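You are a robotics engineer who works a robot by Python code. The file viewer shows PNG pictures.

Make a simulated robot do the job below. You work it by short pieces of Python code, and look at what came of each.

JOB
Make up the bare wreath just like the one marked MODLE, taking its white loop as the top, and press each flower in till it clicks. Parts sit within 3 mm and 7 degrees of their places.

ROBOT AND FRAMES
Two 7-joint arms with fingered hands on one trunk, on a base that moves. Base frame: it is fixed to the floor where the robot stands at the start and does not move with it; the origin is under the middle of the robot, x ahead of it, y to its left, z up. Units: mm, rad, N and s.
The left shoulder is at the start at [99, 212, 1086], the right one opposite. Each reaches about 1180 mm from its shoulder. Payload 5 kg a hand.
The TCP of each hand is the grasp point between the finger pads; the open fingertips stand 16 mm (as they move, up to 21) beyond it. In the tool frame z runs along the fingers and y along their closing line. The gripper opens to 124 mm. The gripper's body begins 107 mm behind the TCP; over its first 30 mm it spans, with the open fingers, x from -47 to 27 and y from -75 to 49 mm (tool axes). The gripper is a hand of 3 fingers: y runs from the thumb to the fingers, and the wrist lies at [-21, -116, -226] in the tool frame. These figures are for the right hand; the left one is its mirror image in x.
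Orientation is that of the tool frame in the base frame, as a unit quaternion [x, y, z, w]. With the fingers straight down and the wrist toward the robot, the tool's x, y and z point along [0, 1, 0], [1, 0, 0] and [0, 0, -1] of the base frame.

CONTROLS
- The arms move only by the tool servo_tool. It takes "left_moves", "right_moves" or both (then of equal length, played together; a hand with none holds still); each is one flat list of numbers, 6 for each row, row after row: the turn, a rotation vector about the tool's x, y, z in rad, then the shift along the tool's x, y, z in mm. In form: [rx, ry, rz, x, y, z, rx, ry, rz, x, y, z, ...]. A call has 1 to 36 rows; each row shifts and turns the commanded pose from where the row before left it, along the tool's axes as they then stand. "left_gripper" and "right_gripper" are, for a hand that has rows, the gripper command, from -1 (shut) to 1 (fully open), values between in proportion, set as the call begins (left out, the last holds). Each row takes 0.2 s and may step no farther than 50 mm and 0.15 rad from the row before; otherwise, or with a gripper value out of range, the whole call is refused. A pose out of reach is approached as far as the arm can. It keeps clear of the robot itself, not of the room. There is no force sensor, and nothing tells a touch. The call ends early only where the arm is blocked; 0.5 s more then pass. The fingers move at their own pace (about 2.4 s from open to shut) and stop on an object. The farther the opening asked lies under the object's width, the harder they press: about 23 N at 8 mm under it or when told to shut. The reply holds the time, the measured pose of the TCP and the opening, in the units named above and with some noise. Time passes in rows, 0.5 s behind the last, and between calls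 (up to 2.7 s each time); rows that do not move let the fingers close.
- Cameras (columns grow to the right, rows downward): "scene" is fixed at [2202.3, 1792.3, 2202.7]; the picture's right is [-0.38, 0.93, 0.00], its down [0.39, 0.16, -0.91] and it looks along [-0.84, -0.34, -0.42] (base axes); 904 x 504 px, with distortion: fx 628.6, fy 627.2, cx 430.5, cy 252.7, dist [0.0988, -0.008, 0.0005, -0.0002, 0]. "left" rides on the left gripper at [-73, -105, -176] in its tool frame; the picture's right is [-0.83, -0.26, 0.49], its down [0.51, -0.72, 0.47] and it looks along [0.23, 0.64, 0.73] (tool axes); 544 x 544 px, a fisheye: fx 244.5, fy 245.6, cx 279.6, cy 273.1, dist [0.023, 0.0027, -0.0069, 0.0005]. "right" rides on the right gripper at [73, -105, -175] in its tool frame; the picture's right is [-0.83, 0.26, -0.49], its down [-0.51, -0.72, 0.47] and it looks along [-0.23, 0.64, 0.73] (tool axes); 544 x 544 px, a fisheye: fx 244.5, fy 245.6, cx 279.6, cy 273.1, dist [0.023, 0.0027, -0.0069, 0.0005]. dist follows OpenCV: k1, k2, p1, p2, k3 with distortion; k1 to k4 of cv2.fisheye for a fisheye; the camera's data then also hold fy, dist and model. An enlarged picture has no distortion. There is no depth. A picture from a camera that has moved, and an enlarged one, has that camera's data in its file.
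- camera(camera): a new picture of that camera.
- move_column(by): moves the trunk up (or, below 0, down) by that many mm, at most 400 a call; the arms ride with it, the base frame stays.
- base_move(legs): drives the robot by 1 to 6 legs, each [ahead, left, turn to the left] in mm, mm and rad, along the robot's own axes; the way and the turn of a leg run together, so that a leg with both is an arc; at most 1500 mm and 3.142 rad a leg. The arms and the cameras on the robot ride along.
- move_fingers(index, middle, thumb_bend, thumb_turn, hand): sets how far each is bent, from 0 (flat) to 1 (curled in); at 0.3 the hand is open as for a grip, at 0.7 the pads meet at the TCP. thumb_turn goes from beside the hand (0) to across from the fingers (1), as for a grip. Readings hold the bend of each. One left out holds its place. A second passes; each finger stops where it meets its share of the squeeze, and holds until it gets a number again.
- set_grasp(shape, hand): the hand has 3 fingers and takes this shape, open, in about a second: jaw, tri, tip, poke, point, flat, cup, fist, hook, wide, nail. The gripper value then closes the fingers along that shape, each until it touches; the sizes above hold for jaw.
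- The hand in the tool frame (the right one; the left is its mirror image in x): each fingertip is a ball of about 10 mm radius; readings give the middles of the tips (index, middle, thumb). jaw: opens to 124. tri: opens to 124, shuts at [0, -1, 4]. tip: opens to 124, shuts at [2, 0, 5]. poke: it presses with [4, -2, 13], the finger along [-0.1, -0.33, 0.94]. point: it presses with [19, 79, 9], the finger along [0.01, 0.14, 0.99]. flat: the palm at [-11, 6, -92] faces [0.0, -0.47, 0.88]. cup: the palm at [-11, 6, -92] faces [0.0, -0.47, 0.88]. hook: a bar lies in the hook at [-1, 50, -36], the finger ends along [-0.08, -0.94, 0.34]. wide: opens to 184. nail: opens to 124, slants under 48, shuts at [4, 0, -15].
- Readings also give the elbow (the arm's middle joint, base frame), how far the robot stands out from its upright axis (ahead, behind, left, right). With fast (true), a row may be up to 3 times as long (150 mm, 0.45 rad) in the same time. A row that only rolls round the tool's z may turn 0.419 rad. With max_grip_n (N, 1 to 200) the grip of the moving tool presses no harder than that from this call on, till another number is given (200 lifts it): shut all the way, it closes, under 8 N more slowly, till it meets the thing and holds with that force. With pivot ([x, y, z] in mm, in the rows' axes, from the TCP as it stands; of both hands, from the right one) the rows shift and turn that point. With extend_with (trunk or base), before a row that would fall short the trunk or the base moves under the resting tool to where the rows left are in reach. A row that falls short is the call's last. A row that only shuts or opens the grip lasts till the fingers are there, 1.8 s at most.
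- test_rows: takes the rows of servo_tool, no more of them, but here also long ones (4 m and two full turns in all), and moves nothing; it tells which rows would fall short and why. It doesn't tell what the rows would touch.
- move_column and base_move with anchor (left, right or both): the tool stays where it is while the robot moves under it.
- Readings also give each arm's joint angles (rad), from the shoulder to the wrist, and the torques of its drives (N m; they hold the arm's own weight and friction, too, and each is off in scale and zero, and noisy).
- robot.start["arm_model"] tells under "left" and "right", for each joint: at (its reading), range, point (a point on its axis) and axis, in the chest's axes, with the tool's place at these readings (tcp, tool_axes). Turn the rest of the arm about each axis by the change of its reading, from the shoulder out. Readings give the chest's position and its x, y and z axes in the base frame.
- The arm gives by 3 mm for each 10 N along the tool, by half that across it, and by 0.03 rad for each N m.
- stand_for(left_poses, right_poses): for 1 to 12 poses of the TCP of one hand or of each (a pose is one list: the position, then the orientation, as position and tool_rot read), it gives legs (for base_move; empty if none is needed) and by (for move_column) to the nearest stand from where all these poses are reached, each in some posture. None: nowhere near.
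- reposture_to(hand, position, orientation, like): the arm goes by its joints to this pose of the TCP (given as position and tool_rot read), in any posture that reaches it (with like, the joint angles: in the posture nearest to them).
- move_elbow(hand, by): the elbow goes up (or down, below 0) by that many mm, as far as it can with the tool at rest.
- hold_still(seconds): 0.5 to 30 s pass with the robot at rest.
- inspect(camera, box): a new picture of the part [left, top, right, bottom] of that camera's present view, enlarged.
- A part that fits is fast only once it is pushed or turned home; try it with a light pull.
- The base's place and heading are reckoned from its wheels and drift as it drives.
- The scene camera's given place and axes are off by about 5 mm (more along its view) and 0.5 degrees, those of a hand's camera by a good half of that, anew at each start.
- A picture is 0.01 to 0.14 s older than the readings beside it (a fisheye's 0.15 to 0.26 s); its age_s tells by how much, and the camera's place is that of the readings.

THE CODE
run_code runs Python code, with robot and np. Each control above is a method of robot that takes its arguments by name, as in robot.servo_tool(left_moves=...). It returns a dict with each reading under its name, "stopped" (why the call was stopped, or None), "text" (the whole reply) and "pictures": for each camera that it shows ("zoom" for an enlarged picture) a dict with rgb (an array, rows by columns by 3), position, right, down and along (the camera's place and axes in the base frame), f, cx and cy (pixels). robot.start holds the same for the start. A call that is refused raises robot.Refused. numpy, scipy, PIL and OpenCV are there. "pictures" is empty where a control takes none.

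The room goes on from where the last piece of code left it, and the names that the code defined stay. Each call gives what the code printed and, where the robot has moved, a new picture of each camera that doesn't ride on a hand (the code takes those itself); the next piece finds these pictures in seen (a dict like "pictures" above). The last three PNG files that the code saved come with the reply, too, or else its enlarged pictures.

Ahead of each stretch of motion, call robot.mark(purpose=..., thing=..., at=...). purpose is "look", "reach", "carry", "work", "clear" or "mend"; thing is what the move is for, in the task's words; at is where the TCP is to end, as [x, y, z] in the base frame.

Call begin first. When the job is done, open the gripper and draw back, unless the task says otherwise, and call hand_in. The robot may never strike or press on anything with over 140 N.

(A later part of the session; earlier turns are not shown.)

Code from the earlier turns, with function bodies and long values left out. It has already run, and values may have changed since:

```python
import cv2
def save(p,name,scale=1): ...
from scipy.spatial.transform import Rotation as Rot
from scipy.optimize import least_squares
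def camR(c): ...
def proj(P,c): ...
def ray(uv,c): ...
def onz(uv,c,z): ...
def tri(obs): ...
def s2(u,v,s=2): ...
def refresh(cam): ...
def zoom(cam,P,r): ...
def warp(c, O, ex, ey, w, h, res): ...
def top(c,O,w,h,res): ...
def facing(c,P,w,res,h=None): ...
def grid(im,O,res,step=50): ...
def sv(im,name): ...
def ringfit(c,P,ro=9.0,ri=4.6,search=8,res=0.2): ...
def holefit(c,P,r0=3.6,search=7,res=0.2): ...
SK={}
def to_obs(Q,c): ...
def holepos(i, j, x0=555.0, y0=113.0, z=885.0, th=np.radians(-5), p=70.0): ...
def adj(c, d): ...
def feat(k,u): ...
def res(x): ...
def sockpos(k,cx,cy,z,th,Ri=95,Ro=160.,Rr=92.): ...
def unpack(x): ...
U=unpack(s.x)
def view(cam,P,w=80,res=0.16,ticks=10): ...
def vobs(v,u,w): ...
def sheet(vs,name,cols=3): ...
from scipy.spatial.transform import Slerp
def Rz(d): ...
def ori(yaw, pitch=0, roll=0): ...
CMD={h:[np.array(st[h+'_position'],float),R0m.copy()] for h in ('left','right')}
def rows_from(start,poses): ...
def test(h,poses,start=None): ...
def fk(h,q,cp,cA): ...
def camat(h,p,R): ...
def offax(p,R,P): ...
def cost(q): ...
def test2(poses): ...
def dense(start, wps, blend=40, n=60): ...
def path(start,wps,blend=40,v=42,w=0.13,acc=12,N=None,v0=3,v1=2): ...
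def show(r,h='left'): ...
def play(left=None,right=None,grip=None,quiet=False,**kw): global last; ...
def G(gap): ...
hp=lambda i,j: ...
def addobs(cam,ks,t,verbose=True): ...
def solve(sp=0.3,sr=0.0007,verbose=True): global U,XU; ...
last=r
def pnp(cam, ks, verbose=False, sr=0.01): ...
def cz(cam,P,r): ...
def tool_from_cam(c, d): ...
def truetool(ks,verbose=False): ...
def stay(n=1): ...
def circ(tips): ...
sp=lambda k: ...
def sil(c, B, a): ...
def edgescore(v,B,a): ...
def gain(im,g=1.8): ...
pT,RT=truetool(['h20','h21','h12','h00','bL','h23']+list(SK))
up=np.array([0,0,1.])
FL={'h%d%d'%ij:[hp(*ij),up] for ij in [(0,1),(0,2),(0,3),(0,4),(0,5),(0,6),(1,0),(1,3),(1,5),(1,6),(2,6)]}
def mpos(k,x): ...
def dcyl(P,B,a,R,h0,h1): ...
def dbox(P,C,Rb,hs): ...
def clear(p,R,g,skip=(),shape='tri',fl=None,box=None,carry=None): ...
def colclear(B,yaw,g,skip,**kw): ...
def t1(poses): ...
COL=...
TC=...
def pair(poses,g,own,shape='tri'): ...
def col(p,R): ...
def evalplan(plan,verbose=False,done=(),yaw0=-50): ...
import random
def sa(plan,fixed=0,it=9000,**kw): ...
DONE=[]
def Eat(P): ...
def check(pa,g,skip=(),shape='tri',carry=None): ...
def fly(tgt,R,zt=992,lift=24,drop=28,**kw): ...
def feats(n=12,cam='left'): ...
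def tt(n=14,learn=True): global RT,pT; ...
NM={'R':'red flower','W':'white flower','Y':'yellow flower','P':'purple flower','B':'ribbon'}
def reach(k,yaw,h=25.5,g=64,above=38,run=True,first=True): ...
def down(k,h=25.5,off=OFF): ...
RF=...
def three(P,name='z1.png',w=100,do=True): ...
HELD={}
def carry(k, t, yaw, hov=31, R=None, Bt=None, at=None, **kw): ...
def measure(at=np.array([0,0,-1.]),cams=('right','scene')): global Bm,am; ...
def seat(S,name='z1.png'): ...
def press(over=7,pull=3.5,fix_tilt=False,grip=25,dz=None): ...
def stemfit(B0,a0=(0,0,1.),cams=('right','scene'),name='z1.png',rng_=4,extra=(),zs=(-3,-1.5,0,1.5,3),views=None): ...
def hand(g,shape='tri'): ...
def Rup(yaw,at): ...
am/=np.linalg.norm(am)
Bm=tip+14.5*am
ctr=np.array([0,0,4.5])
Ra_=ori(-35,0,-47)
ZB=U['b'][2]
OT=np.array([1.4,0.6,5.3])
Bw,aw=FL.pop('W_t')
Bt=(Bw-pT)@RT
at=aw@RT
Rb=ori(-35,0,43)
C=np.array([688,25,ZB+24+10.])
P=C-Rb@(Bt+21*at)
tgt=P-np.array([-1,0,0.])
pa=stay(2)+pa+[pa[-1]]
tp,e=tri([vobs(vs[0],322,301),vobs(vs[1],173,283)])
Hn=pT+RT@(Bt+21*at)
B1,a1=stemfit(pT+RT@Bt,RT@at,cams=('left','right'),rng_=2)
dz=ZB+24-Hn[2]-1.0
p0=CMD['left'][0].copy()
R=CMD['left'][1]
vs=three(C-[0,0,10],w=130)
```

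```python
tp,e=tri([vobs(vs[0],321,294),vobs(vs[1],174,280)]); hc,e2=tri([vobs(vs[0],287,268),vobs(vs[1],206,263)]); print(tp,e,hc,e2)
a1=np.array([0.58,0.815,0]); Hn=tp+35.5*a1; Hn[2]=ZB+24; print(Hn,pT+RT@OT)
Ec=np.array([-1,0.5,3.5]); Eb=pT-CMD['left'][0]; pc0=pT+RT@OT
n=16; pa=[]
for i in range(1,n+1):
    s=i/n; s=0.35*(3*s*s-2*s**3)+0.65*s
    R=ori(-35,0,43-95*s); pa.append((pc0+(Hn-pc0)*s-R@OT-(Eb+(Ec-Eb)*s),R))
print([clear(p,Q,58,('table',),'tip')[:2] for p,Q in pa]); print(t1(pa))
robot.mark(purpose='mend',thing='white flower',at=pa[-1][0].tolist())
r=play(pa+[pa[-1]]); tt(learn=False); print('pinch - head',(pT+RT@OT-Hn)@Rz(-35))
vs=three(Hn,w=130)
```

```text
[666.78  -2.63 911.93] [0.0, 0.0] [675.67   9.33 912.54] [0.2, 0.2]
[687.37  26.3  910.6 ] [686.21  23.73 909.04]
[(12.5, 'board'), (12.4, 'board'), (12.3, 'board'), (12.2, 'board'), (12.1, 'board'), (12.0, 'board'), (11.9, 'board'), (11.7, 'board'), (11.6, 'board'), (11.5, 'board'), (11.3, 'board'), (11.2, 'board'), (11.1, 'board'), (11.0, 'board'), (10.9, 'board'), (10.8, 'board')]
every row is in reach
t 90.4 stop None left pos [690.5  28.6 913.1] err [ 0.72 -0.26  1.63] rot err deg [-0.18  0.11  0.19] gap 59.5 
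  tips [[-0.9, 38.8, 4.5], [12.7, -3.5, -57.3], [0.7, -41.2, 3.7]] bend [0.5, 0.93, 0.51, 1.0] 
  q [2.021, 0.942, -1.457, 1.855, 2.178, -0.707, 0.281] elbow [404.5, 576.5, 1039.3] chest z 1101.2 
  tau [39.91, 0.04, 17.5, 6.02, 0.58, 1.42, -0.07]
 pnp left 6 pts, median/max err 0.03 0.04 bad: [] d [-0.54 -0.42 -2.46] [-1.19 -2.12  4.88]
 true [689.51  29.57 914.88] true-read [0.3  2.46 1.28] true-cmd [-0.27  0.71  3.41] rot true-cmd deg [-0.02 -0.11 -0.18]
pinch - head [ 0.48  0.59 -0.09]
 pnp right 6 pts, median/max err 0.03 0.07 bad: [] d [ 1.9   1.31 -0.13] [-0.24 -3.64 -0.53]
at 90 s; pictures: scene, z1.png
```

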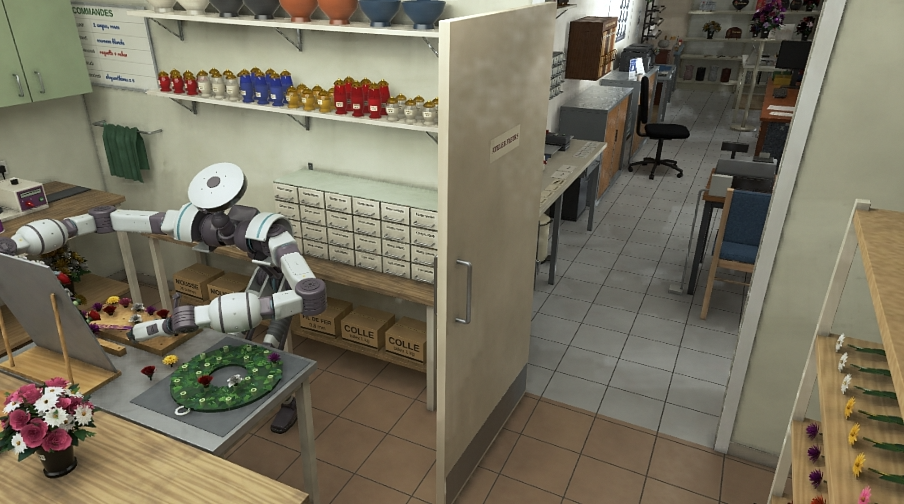

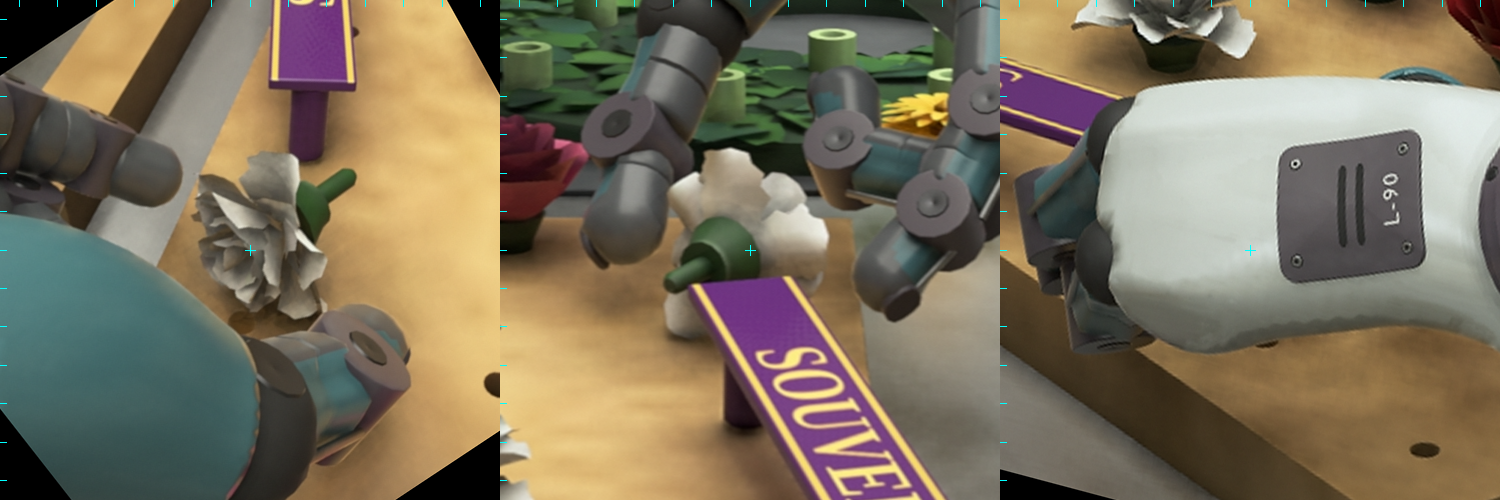

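```python
r=play(stay(3),grip=-1,max_grip_n=12); tt(learn=False)
pnp('right',[k for k in RF if k not in FL])
B1,a1=stemfit(Hn-21*a1,a1,cams=('left','right'),rng_=2,zs=(-1,0,1,2))
Bt=(B1-pT)@RT; at=a1@RT; print(Bt,at)
```

```text
t 92.0 stop None left pos [689.5  28.6 913.7] err [-0.28 -0.26  2.23] rot err deg [ 0.02  0.04 -0.01] gap 43.8 
  tips [[-0.8, 30.3, 5.1], [13.4, -4.3, -65.8], [0.0, -33.6, 3.1]] bend [0.56, 0.98, 0.55, 1.0] 
  q [2.023, 0.941, -1.459, 1.857, 2.175, -0.707, 0.284] elbow [405.7, 578.7, 1041.4] chest z 1101.2 
  tau [40.81, 1.35, 16.81, 4.75, 0.47, 1.3, -0.08]
 pnp left 6 pts, median/max err 0.02 0.03 bad: [] d [-1.84 -0.98 -1.22] [-0.88  1.96  2.71]
 true [689.52  29.51 914.73] true-read [1.29 1.52 0.8 ] true-cmd [-0.26  0.64  3.27] rot true-cmd deg [ 0.07 -0.16 -0.17]
 pnp right 6 pts, median/max err 0.04 0.07 bad: [] d [ 1.54  1.24 -0.03] [-0.31 -3.35 -0.5 ]
 stem: base [674.02   8.   912.8 ] tip [663.79  -5.53 911.64] axis [0.6  0.8  0.07] tilt deg [34.48 45.59] scores [2.42, 1.49]
[-14.85  -0.28  22.04] [ 0.56  0.03 -0.83]
at 92 s; pictures: scene, z1.png
```

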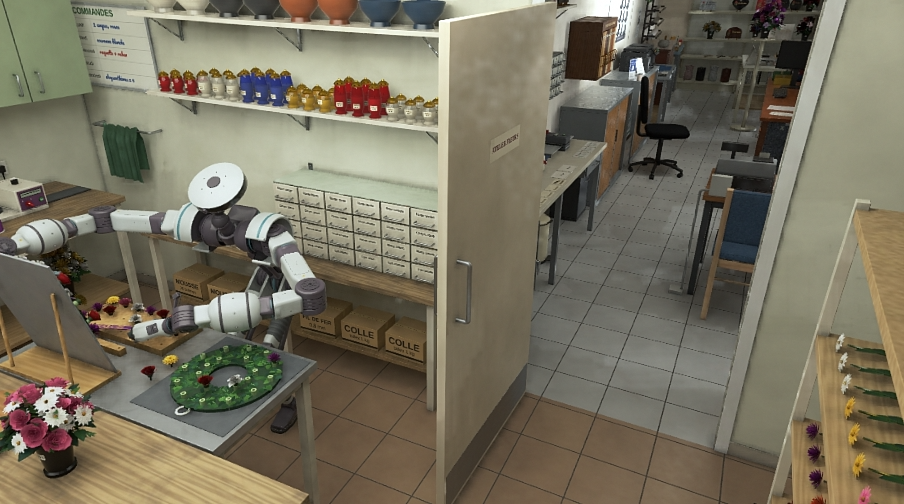

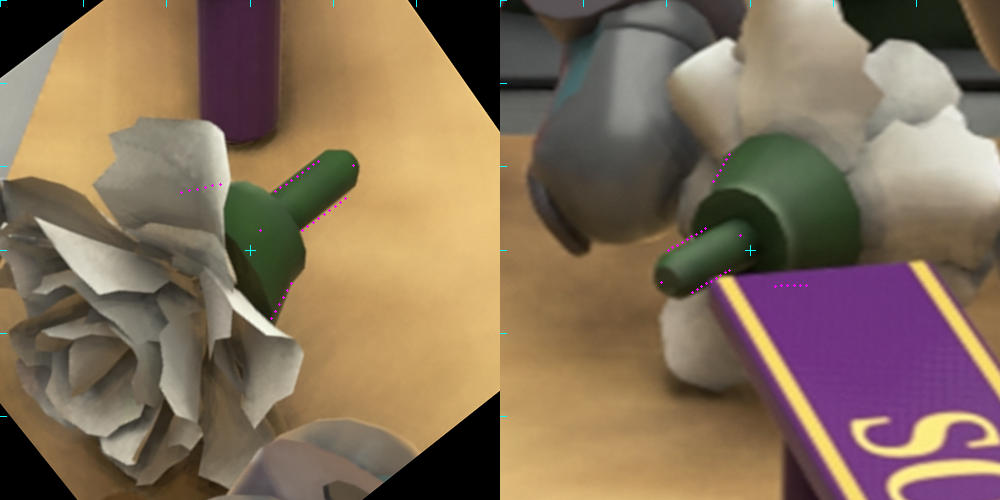

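```python
a1=np.array([0.59,0.807,0.02]); a1/=np.linalg.norm(a1); at=a1@RT; Bt=(np.array([674.6,8.8,912.3])-pT)@RT
R=Rup(-45,at); print(R@at,R[:,2]); R1=CMD['left'][1]
P=sp('i60')+[0,0,34]-R@Bt; tgt=P-np.array([-0.8,0,-0.5]); p0=CMD['left'][0].copy()
pa=path(CMD['left'],[(p0+[0,0,85],ori(-35,0,-40)),([tgt[0],tgt[1],1000],R),(tgt,R)],blend=[(55,70),(70,42)],acc=10)
cl=[clear(p,Q,44,('table',),'tip',carry=(Bt,at))[:2] for p,Q in pa]; print(cl); print(t1(pa))
if min(cl[1:])[0]>5:
    HELD.update(k='W_t',t='i60',Bt=Bt)
    robot.mark(purpose='carry',thing='white flower',at=tgt.tolist())
    r=play(pa+[pa[-1]]); tt(learn=False); measure(at)
```

```text
[ 0. -0.  1.] [ 0.44  0.42 -0.8 ]
[(4.7, 'board'), (21.4, 'board'), (45.3, 'rib'), (64.0, 'h10'), (66.7, 'h10'), (69.7, 'h10'), (72.2, 'h10'), (73.5, 'Y_t'), (65.3, 'Y_t'), (55.8, 'Y_t'), (53.0, 'Y_t'), (58.5, 'Y_t'), (67.2, 'wreath'), (65.0, 'wreath'), (62.7, 'wreath'), (51.4, 'wreath'), (35.6, 'wreath'), (23.8, 'wreath'), (18.5, 'wreath')]
every row is in reach
t 96.2 stop None left pos [793.1 356.9 952.6] err [0.28 0.13 1.7 ] rot err deg [-0.31  0.27  0.27] gap 43.0 
  tips [[-0.8, 30.3, 5.1], [13.5, -3.3, -71.0], [-0.5, -33.4, 3.4]] bend [0.56, 1.0, 0.56, 1.0] 
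  q [2.393, 1.222, -1.674, 2.026, 1.021, -0.955, 0.005] elbow [293.8, 648.4, 1120.9] chest z 1099.4 
  tau [32.8, -6.88, 16.6, 1.97, -1.35, 1.23, 0.06]
 pnp left 8 pts, median/max err 0.04 0.27 bad: [] d [0.94 1.38 0.31] [-1.44  1.95  1.93]
 true [792.39 357.81 950.51] true-read [-0.37  1.55 -1.39] true-cmd [-0.43  1.04 -0.39] rot true-cmd deg [-0.15  0.25  0.26]
 pnp right 13 pts, median/max err 0.10 0.74 bad: ['i-90'] d [1.42 1.16 0.1 ] [-0.4  -3.35 -0.38]
 stem: base [794.31 358.92 923.09] tip [793.43 358.81 906.11] axis [0.05 0.01 1.  ] tilt deg [2.96 0.39] scores [2.12, 1.58]
 tip-socket [-0.08  0.8  15.28] in tool [-14.69   0.14  23.26]
at 96 s; pictures: scene, z1.png
```

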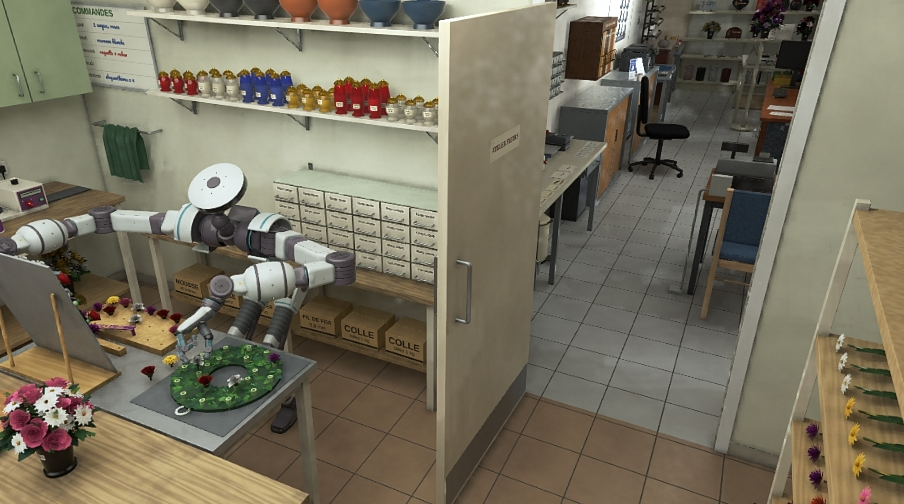

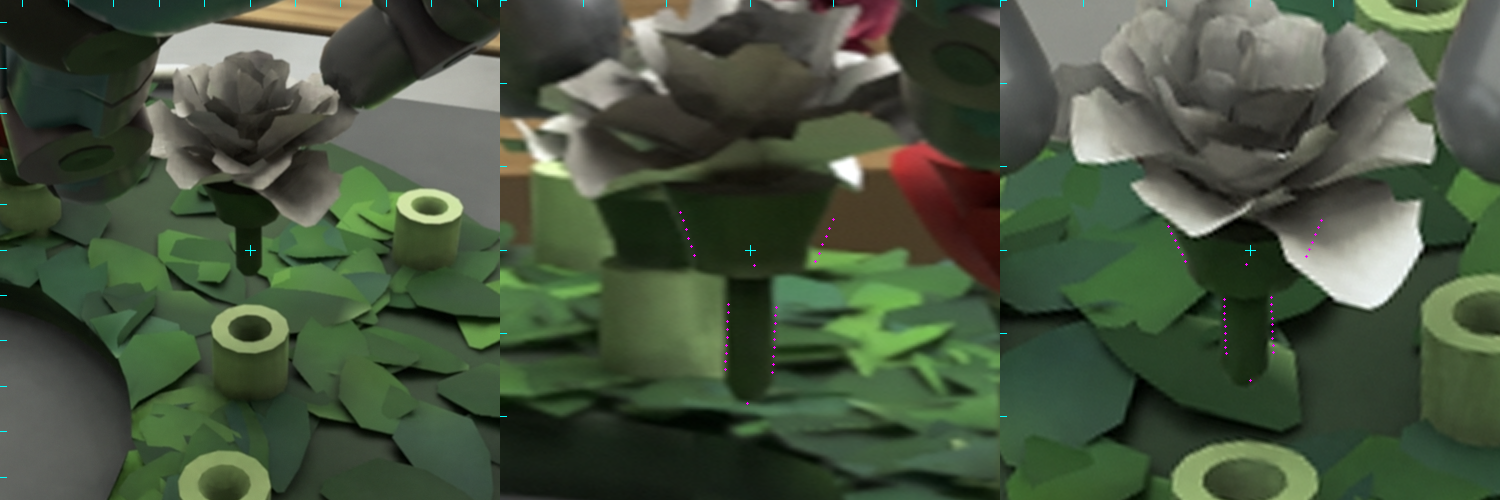

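```python
def press(over=7,pull=3.5,fix_tilt=False,grip=25):
    S=sp(HELD['t']); p0=CMD['left'][0].copy(); R=CMD['left'][1]; B=Bm.copy(); a=am.copy(); R1=R; tau0=np.array(last['left_joint torques'])
    if fix_tilt:
        dR=Rot.from_rotvec(np.cross(a,up)).as_matrix(); R1=dR@R; B=pT+dR@(B-pT); a=up
    dxy=(S-(B-12*a))*[1,1,0]; h=B[2]-S[2]
    sl=Slerp([0,1],Rot.from_matrix([R,R1]))
    zs=[h-4,max(h-11,20),14,8,3,-2,-over+1,-over] if h<36 else list(np.linspace(h-4,21,int((h-25)/10)+2))+[14,8,3,-2,-over+1,-over]
    if pull is not None: zs+=[-over,0,pull,pull]
    pa=[(p0+dxy*(0.8 if i==0 else 1)+[0,0,z-h],sl(0.6 if i==0 else 1).as_matrix()) for i,z in enumerate(zs)]
    robot.mark(purpose='work',thing=NM[COL[HELD['k']]],at=(p0+dxy-[0,0,h]).tolist())
    r=play(pa,grip=-1,max_grip_n=grip); z0=pT[2]-h; tt(learn=False); print(' hand above its seated height',round(pT[2]-z0,2),'dtau',np.array(r['left_joint torques'])-tau0)
    FL[HELD['t']]=[S,up]; DONE.append((HELD['k'],HELD['t'])); seat(S)
RF=[k for k in RF if k!='i-90']
Bm=np.array([793.65,358.8,923.2]); am=up.copy()
press(over=6.5,pull=3.5)
```

```text
t 98.7 stop None left pos [791.8 354.  923. ] err [-0.88 -1.98  0.96] rot err deg [-0.31  0.27  0.27] gap 41.8 
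  tips [[-1.1, 31.1, 5.0], [13.5, -3.3, -71.0], [-0.4, -33.4, 2.7]] bend [0.56, 1.0, 0.57, 1.0] 
  q [2.37, 1.223, -1.709, 2.033, 0.965, -0.92, 0.045] elbow [292.9, 649.4, 1114.0] chest z 1099.1 
  tau [33.77, -6.39, 18.55, 2.34, -1.68, 1.43, -0.25]
 pnp left 8 pts, median/max err 0.05 0.21 bad: [] d [1.83 1.82 2.23] [-2.59 -3.13  1.62]
 true [791.64 356.95 918.95] true-read [ 1.35  2.22 -2.13] true-cmd [-1.04  0.97 -3.08] rot true-cmd deg [-0.08  0.16  0.41]
 hand above its seated height 0.81 dtau [ 0.97  0.49  1.95  0.37 -0.33  0.2  -0.31]
 pnp right 11 pts, median/max err 0.10 0.35 bad: [] d [1.73 1.65 0.41] [-0.16 -3.64 -0.25]
at 99 s; pictures: scene, z1.png
```

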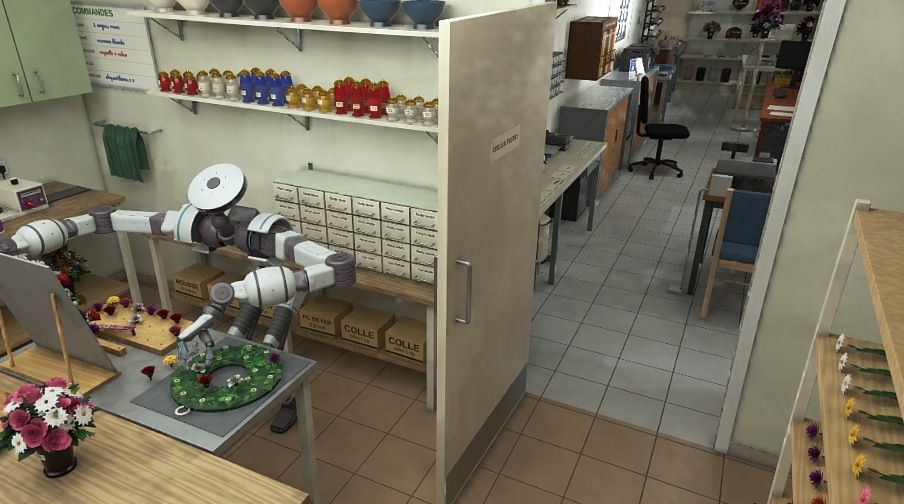

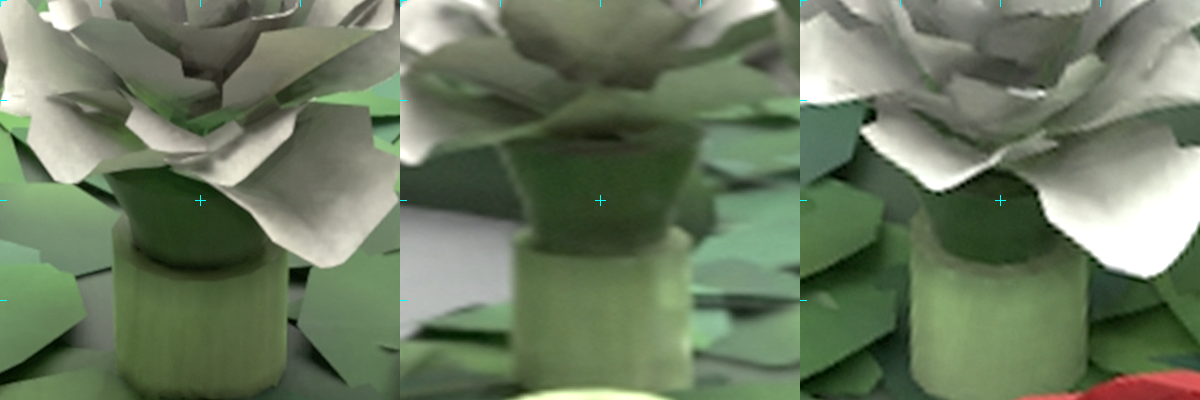

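```python
def pullmore(d=2.5):
    p0=CMD['left'][0].copy(); R=CMD['left'][1]; z0=pT[2]; tau0=np.array(last['left_joint torques'])
    robot.mark(purpose='work',thing=NM[COL[HELD['k']]],at=(p0+[0,0,d]).tolist())
    r=play([(p0+[0,0,d],R)]*2); tt(learn=False); print('rose',pT[2]-z0,'dtau',np.array(r['left_joint torques'])-tau0); seat(sp(HELD['t']))
pullmore()
# plan the rest
rest=[]; us={s for s,t in DONE}; ut={t for s,t in DONE}
for c in 'WRYPB': rest+=list(zip([k for k in COL if COL[k]==c and k not in us],[k for k in TC if TC[k]==c and k not in ut]))
res_=[]
for seed in range(5):
    random.seed(seed); res_.append(sa(rest,it=7000,done=DONE,yaw0=-45))
res_.sort(key=lambda x:x[0])
for c,pl in res_[:3]:
    v=evalplan(pl,True,done=DONE,yaw0=-45); print(round(c)); print('\n'.join(str(v[i:i+2]) for i in range(0,len(v),2)))
```

```text
t 99.2 stop None left pos [793.1 355.4 923.5] err [ 0.42 -0.58 -1.04] rot err deg [-0.31  0.27  0.27] gap 41.5 
  tips [[-1.1, 31.1, 5.0], [13.5, -3.3, -71.0], [-0.4, -33.4, 2.7]] bend [0.56, 1.0, 0.57, 1.0] 
  q [2.372, 1.225, -1.707, 2.033, 0.969, -0.92, 0.04] elbow [293.2, 651.9, 1115.0] chest z 1099.2 
  tau [36.54, -6.15, 18.46, 1.34, -1.76, 1.48, -0.18]
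 pnp left 8 pts, median/max err 0.06 0.10 bad: [] d [1.67 0.56 0.18] [0.48 3.44 2.16]
 true [791.96 357.1  919.79] true-read [-0.82  0.25 -2.18] true-cmd [-0.72  1.13 -4.74] rot true-cmd deg [-0.1   0.35  0.2 ]
rose 0.8390150006553085 dtau [ 2.77  0.24 -0.09 -1.   -0.08  0.05  0.07]
 pnp right 10 pts, median/max err 0.06 0.22 bad: [] d [ 1.61  1.52 -0.5 ] [-0.4  -3.29 -0.49]
151
[('R_t', -80.0, 49.0), ('o-45', -80.0, 23.2)]
[('h26', -80.0, 25.2), ('o-165', -80.0, 22.9)]
[('Y3', -100.0, 14.4), ('i-120', -95.0, 11.7)]
[('h13', -95.0, 22.2), ('i180', -95.0, 22.7)]
[('Y2', -100.0, 14.0), ('i120', -65.0, 13.7)]
[('h16', -50.0, 12.7), ('o165', -50.0, 22.9)]
[('h15', -50.0, 12.9), ('o-105', -35.0, 17.6)]
[('h03', -35.0, 12.5), ('o135', -35.0, 11.5)]
[('h04', -27.5, 18.0), ('o-15', -27.5, 17.5)]
[('h01', -27.5, 18.0), ('o45', 17.5, 16.7)]
[('Y_t', 17.5, 51.6), ('o-75', 25.0, 12.5)]
[('W5', 17.5, 30.1), ('o15', 17.5, 17.7)]
[('h02', 17.5, 55.9), ('o105', 17.5, 21.4)]
[('rib', 9.4, 50.4), ('ribT', -4.85, 15.5)]
[('h06', -35.0, 24.8), ('o75', -35.0, 12.7)]
151
[('h26', -80.0, 25.2), ('o-165', -80.0, 22.9)]
[('Y3', -100.0, 14.4), ('i-120', -95.0, 11.7)]
[('h13', -95.0, 22.2), ('i180', -95.0, 22.7)]
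[('Y2', -100.0, 14.0), ('i120', -65.0, 13.7)]
[('h16', -50.0, 12.7), ('o165', -50.0, 22.9)]
[('h15', -50.0, 12.9), ('o-45', -50.0, 33.9)]
[('R_t', -50.0, 24.5), ('o-105', -35.0, 17.6)]
[('h03', -35.0, 12.5), ('o135', -35.0, 11.5)]
[('h04', -27.5, 18.0), ('o-15', -27.5, 17.5)]
[('h01', -27.5, 18.0), ('o45', 17.5, 16.7)]
[('h06', 17.5, 18.2), ('o-75', 25.0, 12.5)]
[('h02', 17.5, 55.9), ('o105', 17.5, 21.4)]
[('W5', 17.5, 30.1), ('o15', 17.5, 17.7)]
[('rib', 9.4, 50.4), ('ribT', -4.85, 15.5)]
[('Y_t', -35.0, 23.8), ('o75', -35.0, 12.7)]
154
[('h26', -80.0, 25.2), ('o-165', -80.0, 22.9)]
[('W5', -80.0, 39.1), ('o15', -87.5, 16.9)]
[('R_t', -87.5, 52.3), ('o45', -87.5, 17.5)]
[('Y3', -100.0, 14.4), ('i-120', -95.0, 11.7)]
[('h13', -95.0, 22.2), ('i180', -95.0, 22.7)]
[('Y2', -100.0, 14.0), ('i120', -65.0, 13.7)]
[('h16', -50.0, 12.7), ('o165', -50.0, 22.9)]
[('h15', -50.0, 12.9), ('o-105', -35.0, 17.6)]
[('h03', -35.0, 12.5), ('o135', -35.0, 11.5)]
[('h01', -27.5, 18.0), ('o-45', -27.5, 16.9)]
[('h02', -27.5, 56.6), ('o105', 2.5, 17.5)]
[('h06', 2.5, 29.1), ('o-75', 25.0, 12.5)]
[('rib', 9.4, 50.4), ('ribT', -4.85, 15.5)]
[('Y_t', -35.0, 23.8), ('o75', -35.0, 12.7)]
[('h04', -35.0, 12.5), ('o-15', -35.0, 12.5)]
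at 99 s; pictures: scene, z1.png
```

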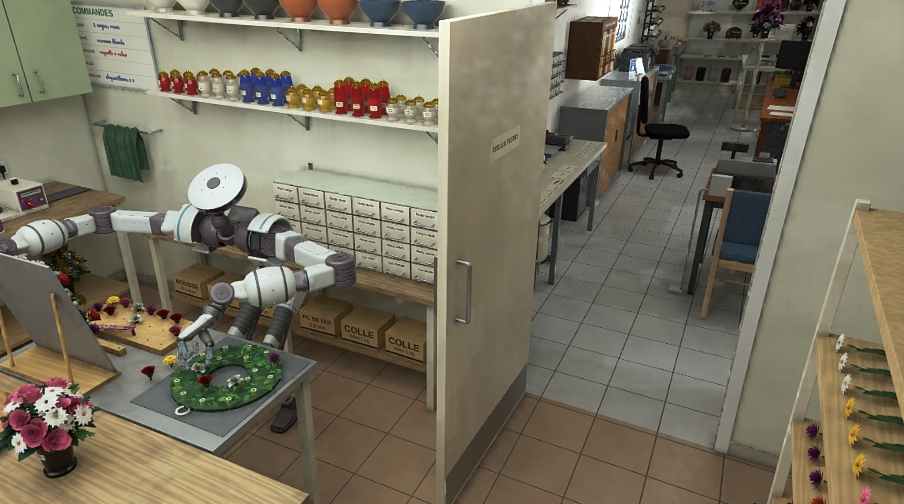

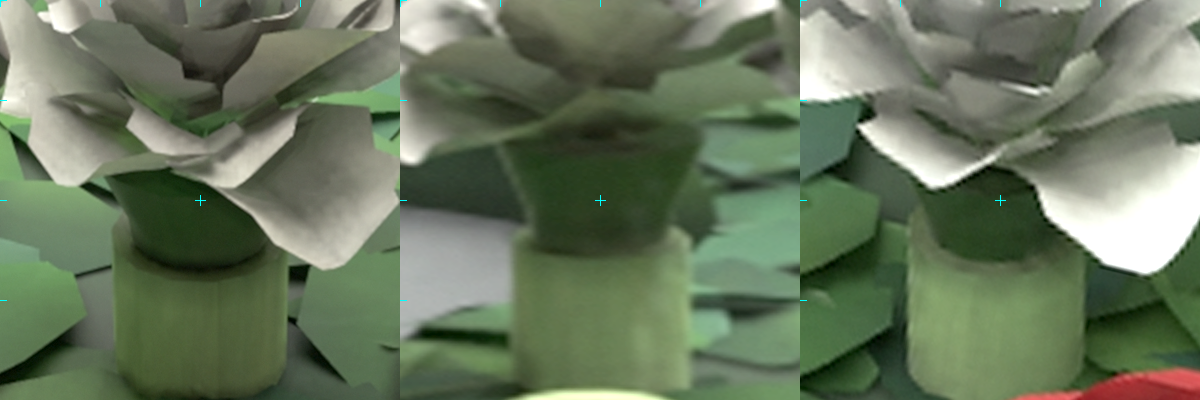

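```python
for k in ('Y2','Y3'):
    B=FL[k][0]; v=view('right',B); print(k,B)
    for rol in (35,40,45):
        row=[]
        for yaw in (-110,-105,-100,-95,-90):
            R=ori(yaw,0,rol); p=B+[0,0,18]-R@ctr
            row.append((yaw,min(clear(p-R[:,2]*s,R,64,(k,'table','bar','ebase'),'tip') for s in (0,15,30,50,70))))
        print(k,rol,row)
sheet([view('right',FL[k][0]+[0,0,5],70,0.14) for k in('Y2','Y3','W5')],'z1.png')
```

```text
Y2 [835.83 -72.95 874.54]
Y2 35 [(-110, (2.6, 'model', 7)), (-105, (2.7, 'model', 7)), (-100, (2.1, 'model', 8)), (-95, (1.3, 'model', 8)), (-90, (0.4, 'model', 8))]
Y2 40 [(-110, (7.8, 'easel', 13)), (-105, (7.7, 'model', 8)), (-100, (7.5, 'model', 8)), (-95, (7.4, 'model', 8)), (-90, (6.8, 'model', 8))]
Y2 45 [(-110, (7.8, 'easel', 13)), (-105, (11.3, 'easel', 13)), (-100, (11.9, 'model', 8)), (-95, (11.7, 'model', 8)), (-90, (11.6, 'model', 8))]
Y3 [ 821.19 -195.93  874.54]
Y3 35 [(-110, (1.7, 'model', 18)), (-105, (5.6, 'model', 18)), (-100, (9.5, 'model', 18)), (-95, (13.3, 'model', 18)), (-90, (17.0, 'model', 18))]
Y3 40 [(-110, (8.4, 'model', 18)), (-105, (12.1, 'model', 18)), (-100, (15.8, 'model', 18)), (-95, (19.5, 'model', 18)), (-90, (17.6, 'easel', 0))]
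Y3 45 [(-110, (11.9, 'easel', 13)), (-105, (15.3, 'easel', 13)), (-100, (18.8, 'easel', 13)), (-95, (21.2, 'easel', 0)), (-90, (17.7, 'easel', 0))]
at 99 s; pictures: z1.png
```

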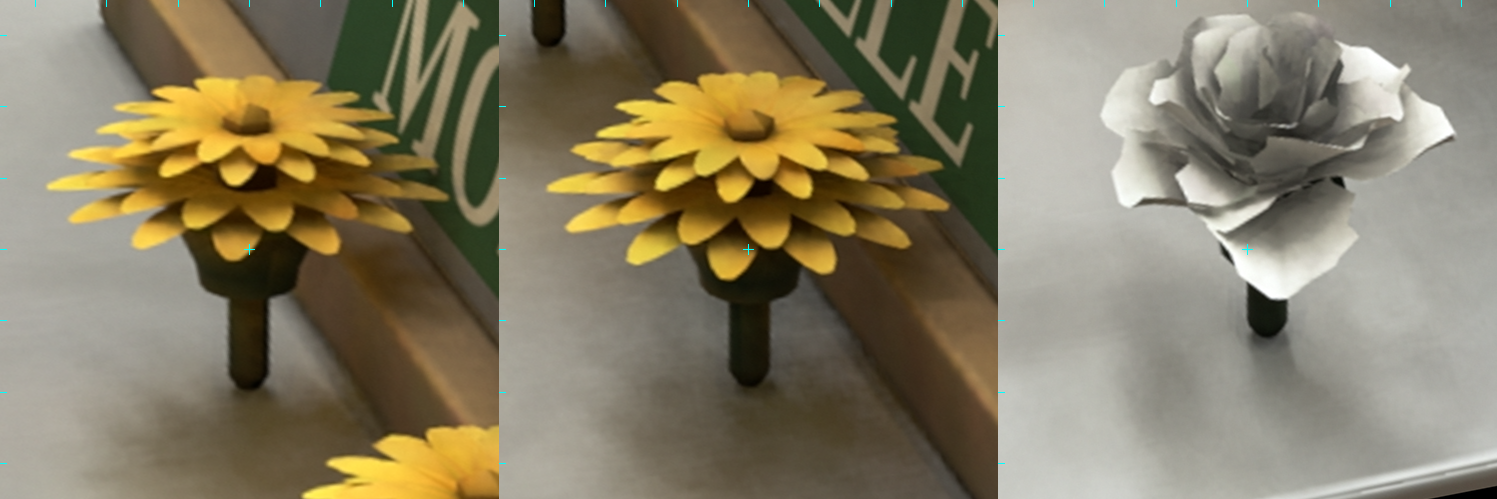

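```python
Ry=ori(-97,0,43); Hy=FL['Y3'][0]+[0,0,18.5]; Ey=np.array([-0.8,0,-0.5])
pre=Hy-Ry@OT-Ry[:,2]*58-Ey; p0,R1=CMD['left']
pa=path(CMD['left'],[(p0+[0,0,75],R1),(pre-Ry[:,2]*70,Ry),(pre,Ry)],blend=[(50,80),(80,55)])
cl=[clear(p,Q,66,('table',),'tip')[:2] for p,Q in pa]; print(cl); print(t1(pa))
if min(cl[1:])[0]>5:
    robot.mark(purpose='reach',thing='yellow flower',at=(pre+Ry[:,2]*58).tolist())
    r=play(stay(1)+pa+[pa[-1]],grip=G(68)); tt(learn=False); print('target in tool',(Hy-pT)@RT-OT)
    vs=three(Hy+[-20,0,20],w=180)
def wreath_check(update=True):
    ks=[k for k in SK if k not in FL and not (k in('i90','i-90') and 'ribT' in FL)]; obs=[]
    for k in ks:
        P=sp(k); Q,s=ringfit(cz('scene',P,25),P,search=5)
        if s>95: obs.append((k,Q))
    w=U['w'].copy()
    def f(x):
        v=w.copy(); v[[0,1,3]]+=x*[1,1,0.01]; return np.concatenate([(sockpos(k,*v)-Q)[:2] for k,Q in obs])
    s=least_squares(f,np.zeros(3),loss='soft_l1',f_scale=0.15); print(' wreath shift',s.x[:2],'deg',np.degrees(s.x[2]*0.01).round(3),len(obs),'res',np.abs(s.fun).max().round(2))
    if update and len(obs)>=3:
        U['w']=w.copy(); U['w'][[0,1,3]]+=s.x*[1,1,0.01]
        for k in FL:
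            if k in SK: FL[k][0]=sp(k)
wreath_check()
```

```text
[(7.4, 'i60'), (19.7, 'i60'), (43.3, 'i60'), (58.1, 'i60'), (67.7, 'i60'), (78.4, 'Y_t'), (74.6, 'Y_t'), (73.9, 'Y_t'), (58.3, 'model'), (52.1, 'model'), (55.1, 'model'), (52.6, 'model'), (56.2, 'model'), (59.8, 'model'), (63.0, 'model'), (60.1, 'model'), (43.0, 'model'), (30.4, 'model'), (26.5, 'model'), (26.2, 'model')]
every row is in reach
t 105.0 stop None left pos [ 778.2 -191.2  939.4] err [ 0.01 -1.25  0.52] rot err deg [-0.01  0.1   0.46] gap 66.5 
  tips [[-0.2, 43.0, 5.0], [13.5, -4.6, -57.3], [-0.1, -45.3, 2.8]] bend [0.48, 0.93, 0.49, 1.0] 
  q [2.33, 0.41, -1.658, 1.827, 1.091, -0.7, -0.248] elbow [546.6, 370.1, 1142.2] chest z 1100.3 
  tau [46.65, -1.46, 17.56, 1.49, -1.07, 1.15, 0.02]
 pnp left 5 pts, median/max err 0.05 0.08 bad: [] d [ 0.32  2.56 -3.22] [1.16 1.08 3.45]
 true [ 777.25 -187.12  938.92] true-read [-0.18  3.85  0.84] true-cmd [-0.94  2.83  0.04] rot true-cmd deg [ 0.2  -0.06  0.15]
target in tool [-0.05  3.07 58.71]
 pnp right 8 pts, median/max err 0.08 0.26 bad: [] d [ 0.9   0.37 -0.04] [-1.75 -3.06 -1.18]
 wreath shift [ 0.45 -0.14] deg 0.013 15 res 0.16
at 105 s; pictures: scene, z1.png
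```

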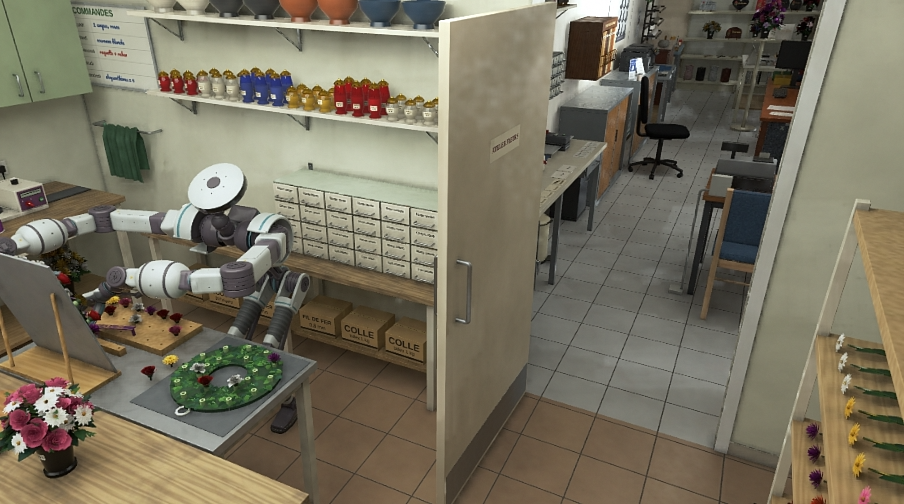

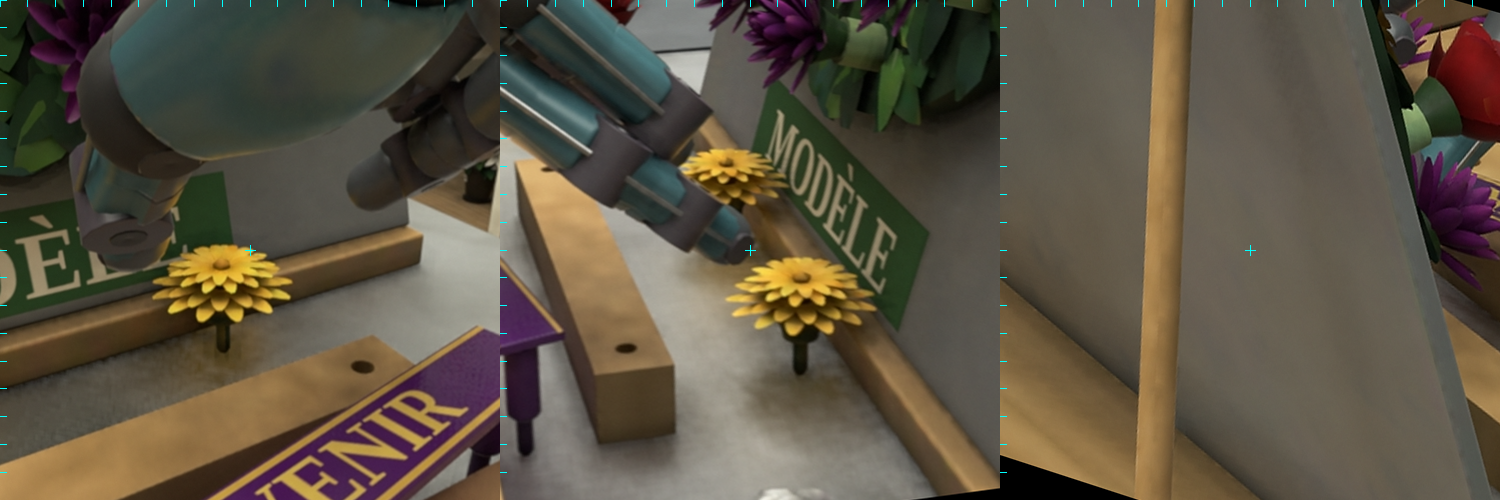

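```python
B1,a1=stemfit(FL['Y3'][0],cams=('left','right'),rng_=2,zs=(0,1)); print(B1-FL['Y3'][0])
```

```text
stem: base [ 821.22 -196.14  874.4 ] tip [ 821.09 -197.29  857.44] axis [0.01 0.07 1.  ] tilt deg [0.43 3.88] scores [1.99, 2.67]
[ 0.03 -0.21 -0.13]
at 105 s; pictures: z1.png
```

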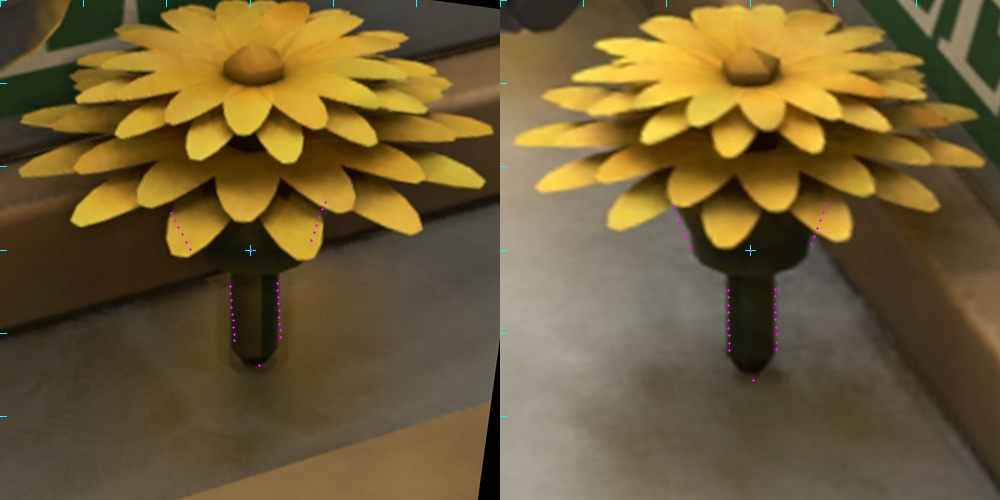

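```python
def slide_in(H,thing):
    d=H-(pT+RT@OT); p0=CMD['left'][0].copy(); R=CMD['left'][1]; z=R[:,2]; lat=d-z*(d@z)
    pa=[(p0+lat*a_+z*(d@z)*b_,R) for a_,b_ in ((0.7,0.07),(1,0.22),(1,0.43),(1,0.65),(1,0.83),(1,0.95),(1,1),(1,1))]
    robot.mark(purpose='reach',thing=thing,at=(p0+d).tolist())
    r=play(pa); tt(learn=False); e=H-(pT+RT@OT); print('target - pinch: base',e,'along closing line',e@R[:,1])
    return three(H,w=130)
Hy=FL['Y3'][0]+[0,-0.5,18.5]
vs=slide_in(Hy,'yellow flower')
```

```text
t 106.9 stop None left pos [ 818.1 -199.5  896.6] err [ 0.51 -1.38  0.68] rot err deg [ 0.07 -0.01  0.25] gap 66.5 
  tips [[-0.2, 43.0, 5.0], [13.5, -4.6, -57.3], [-0.1, -45.3, 2.8]] bend [0.48, 0.93, 0.49, 1.0] 
  q [2.269, 0.37, -1.679, 1.71, 1.089, -0.637, -0.325] elbow [557.8, 349.4, 1115.8] chest z 1100.3 
  tau [48.8, -1.48, 18.28, 1.7, -0.76, 1.12, 0.11]
 pnp left 3 pts, median/max err 0.00 0.00 bad: [] d [ 1.95  3.06 -1.76] [1.63 1.88 2.62]
 true [ 818.67 -196.64  894.96] true-read [ 0.58  3.58 -1.42] true-cmd [ 1.08  1.48 -0.96] rot true-cmd deg [ 0.21 -0.07  0.12]
target - pinch: base [-2.02  1.35  1.  ] along closing line -1.0936067346196972
 pnp right 8 pts, median/max err 0.05 0.13 bad: [] d [1.32 0.73 0.12] [-1.17 -3.19 -0.37]
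at 107 s; pictures: scene, z1.png
```

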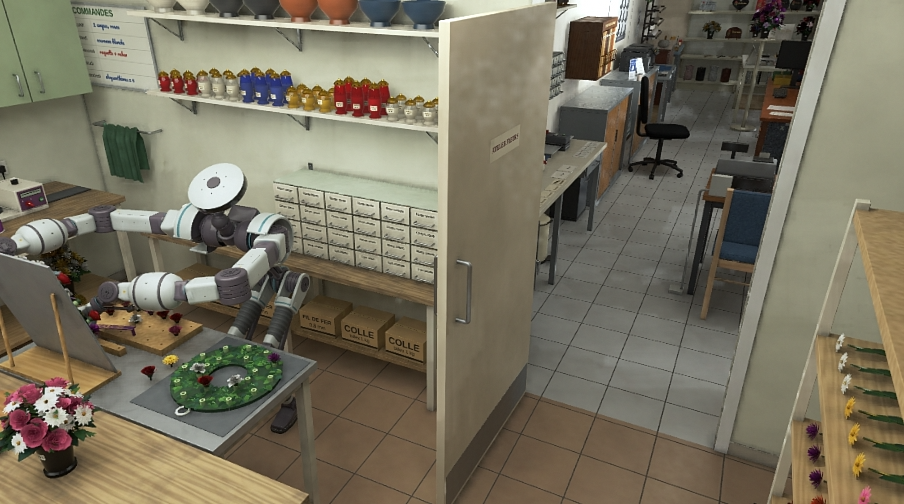

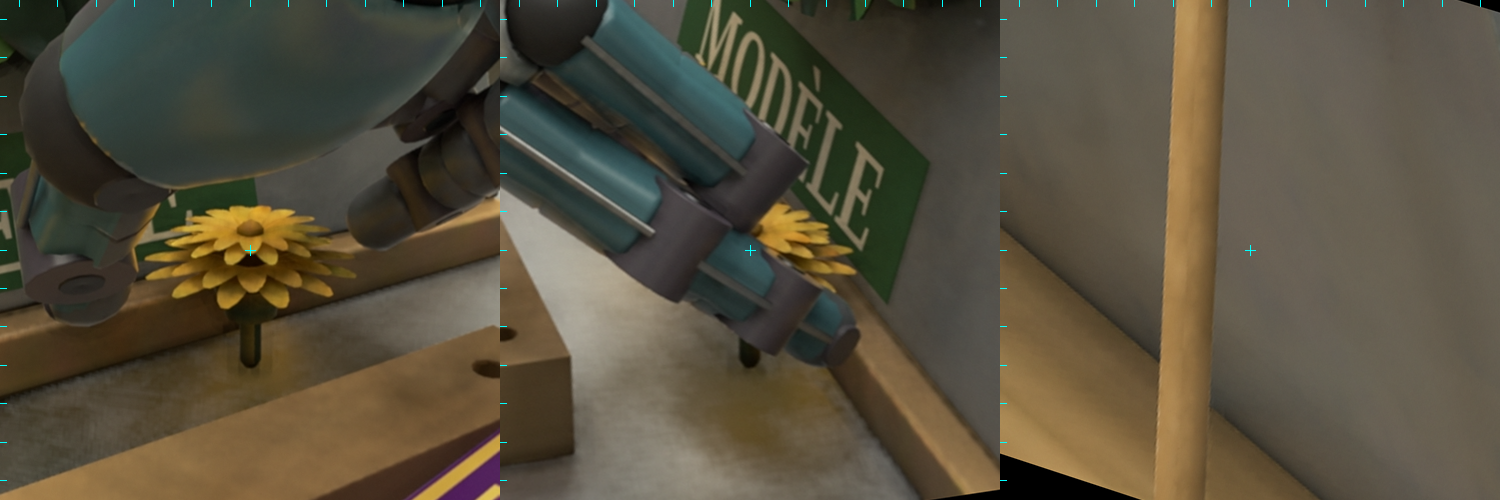

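```python
ti,e=tri([vobs(vs[0],378,219),vobs(vs[1],320,331)]); R=CMD['left'][1]; print(ti,e,(ti-pT)@RT)
print('pinch centre by the index tip - target',ti-R[:,1]*(43+0.85-0.3)-Hy)
ims=[]
for v in vs[:2]:
    im=v['im'].copy()
    for t in last['left_fingertips']:
        P=pT+RT@(np.array(t)+[2,0.8,0]); d=P-v['c']['position']; n=v['P']-v['c']['position']; s=(n@n)/(d@n); Q=v['c']['position']+d*s-v['P']
        cv2.circle(im,(int(round(v['m']+Q@v['ex']/v['res'])),int(round(v['m']+Q@v['ey']/v['res']))),int(round(10*s/v['res'])),(255,0,255),1)
    ims.append(im)
sheet(ims,'z1.png',2)
```

```text
[ 820.39 -242.76  891.72] [0.0, 0.0] [ 3.19 45.59  7.18]
pinch centre by the index tip - target [ 4.51 -3.1  -1.32]
at 107 s; pictures: z1.png
```

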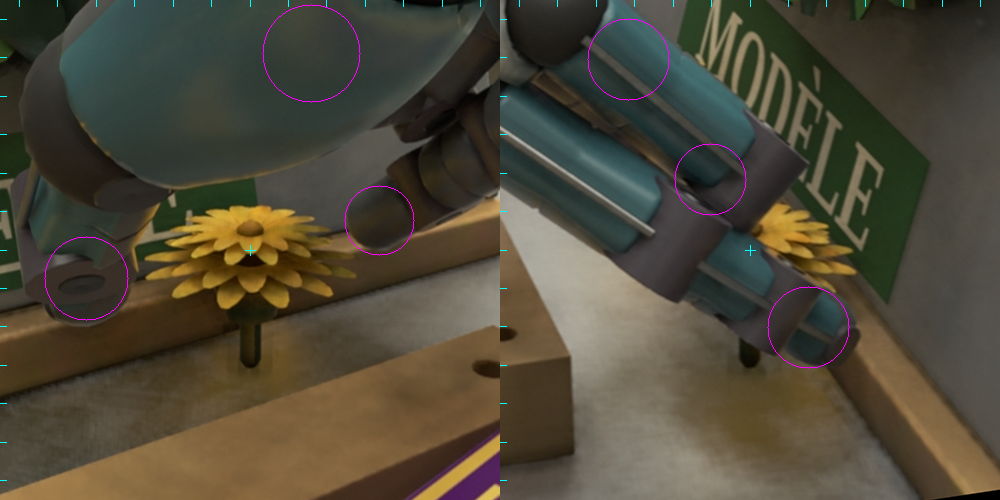

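```python
p0=CMD['left'][0].copy(); R=CMD['left'][1]; d=np.array([-3.3,1.5,0.8])
r=play([(p0+d,R)]*2); tt(learn=False); e=Hy-(pT+RT@OT); print('target - pinch',e)
def tipsheet(H,w=130):
    vs=three(H,w=w); ims=[]
    for v in vs:
        im=v['im'].copy()
        for t in last['left_fingertips']:
            P=pT+RT@(np.array(t)+[2,0.8,0]); d=P-v['c']['position']; n=v['P']-v['c']['position']; s=(n@n)/(d@n); Q=v['c']['position']+d*s-v['P']
            cv2.circle(im,(int(round(v['m']+Q@v['ex']/v['res'])),int(round(v['m']+Q@v['ey']/v['res']))),int(round(10*s/v['res'])),(255,0,255),1)
        ims.append(im)
    sheet(ims,'z1.png',3); return vs
vs=tipsheet(Hy)
```

```text
t 107.5 stop None left pos [ 815.2 -198.1  897.9] err [ 0.91 -1.48  1.18] rot err deg [ 0.03 -0.01  0.36] gap 66.5 
  tips [[-0.2, 43.0, 5.0], [13.5, -4.6, -57.3], [-0.1, -45.3, 2.8]] bend [0.48, 0.93, 0.49, 1.0] 
  q [2.285, 0.374, -1.691, 1.723, 1.087, -0.632, -0.305] elbow [556.5, 352.6, 1120.2] chest z 1097.7 
  tau [47.74, -2.41, 18.1, 1.23, -0.58, 1.27, -0.04]
 pnp left 3 pts, median/max err 0.00 0.01 bad: [] d [2.99 2.12 0.1 ] [1.63 2.7  4.13]
 true [ 815.76 -195.64  894.67] true-read [ 0.67  1.98 -3.19] true-cmd [ 1.47  0.98 -2.05] rot true-cmd deg [ 0.15 -0.05  0.13]
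target - pinch [0.89 0.35 1.29]
 pnp right 7 pts, median/max err 0.05 0.15 bad: [] d [1.78 0.63 0.64] [-1.59 -3.37 -0.15]
at 108 s; pictures: scene, z1.png
```

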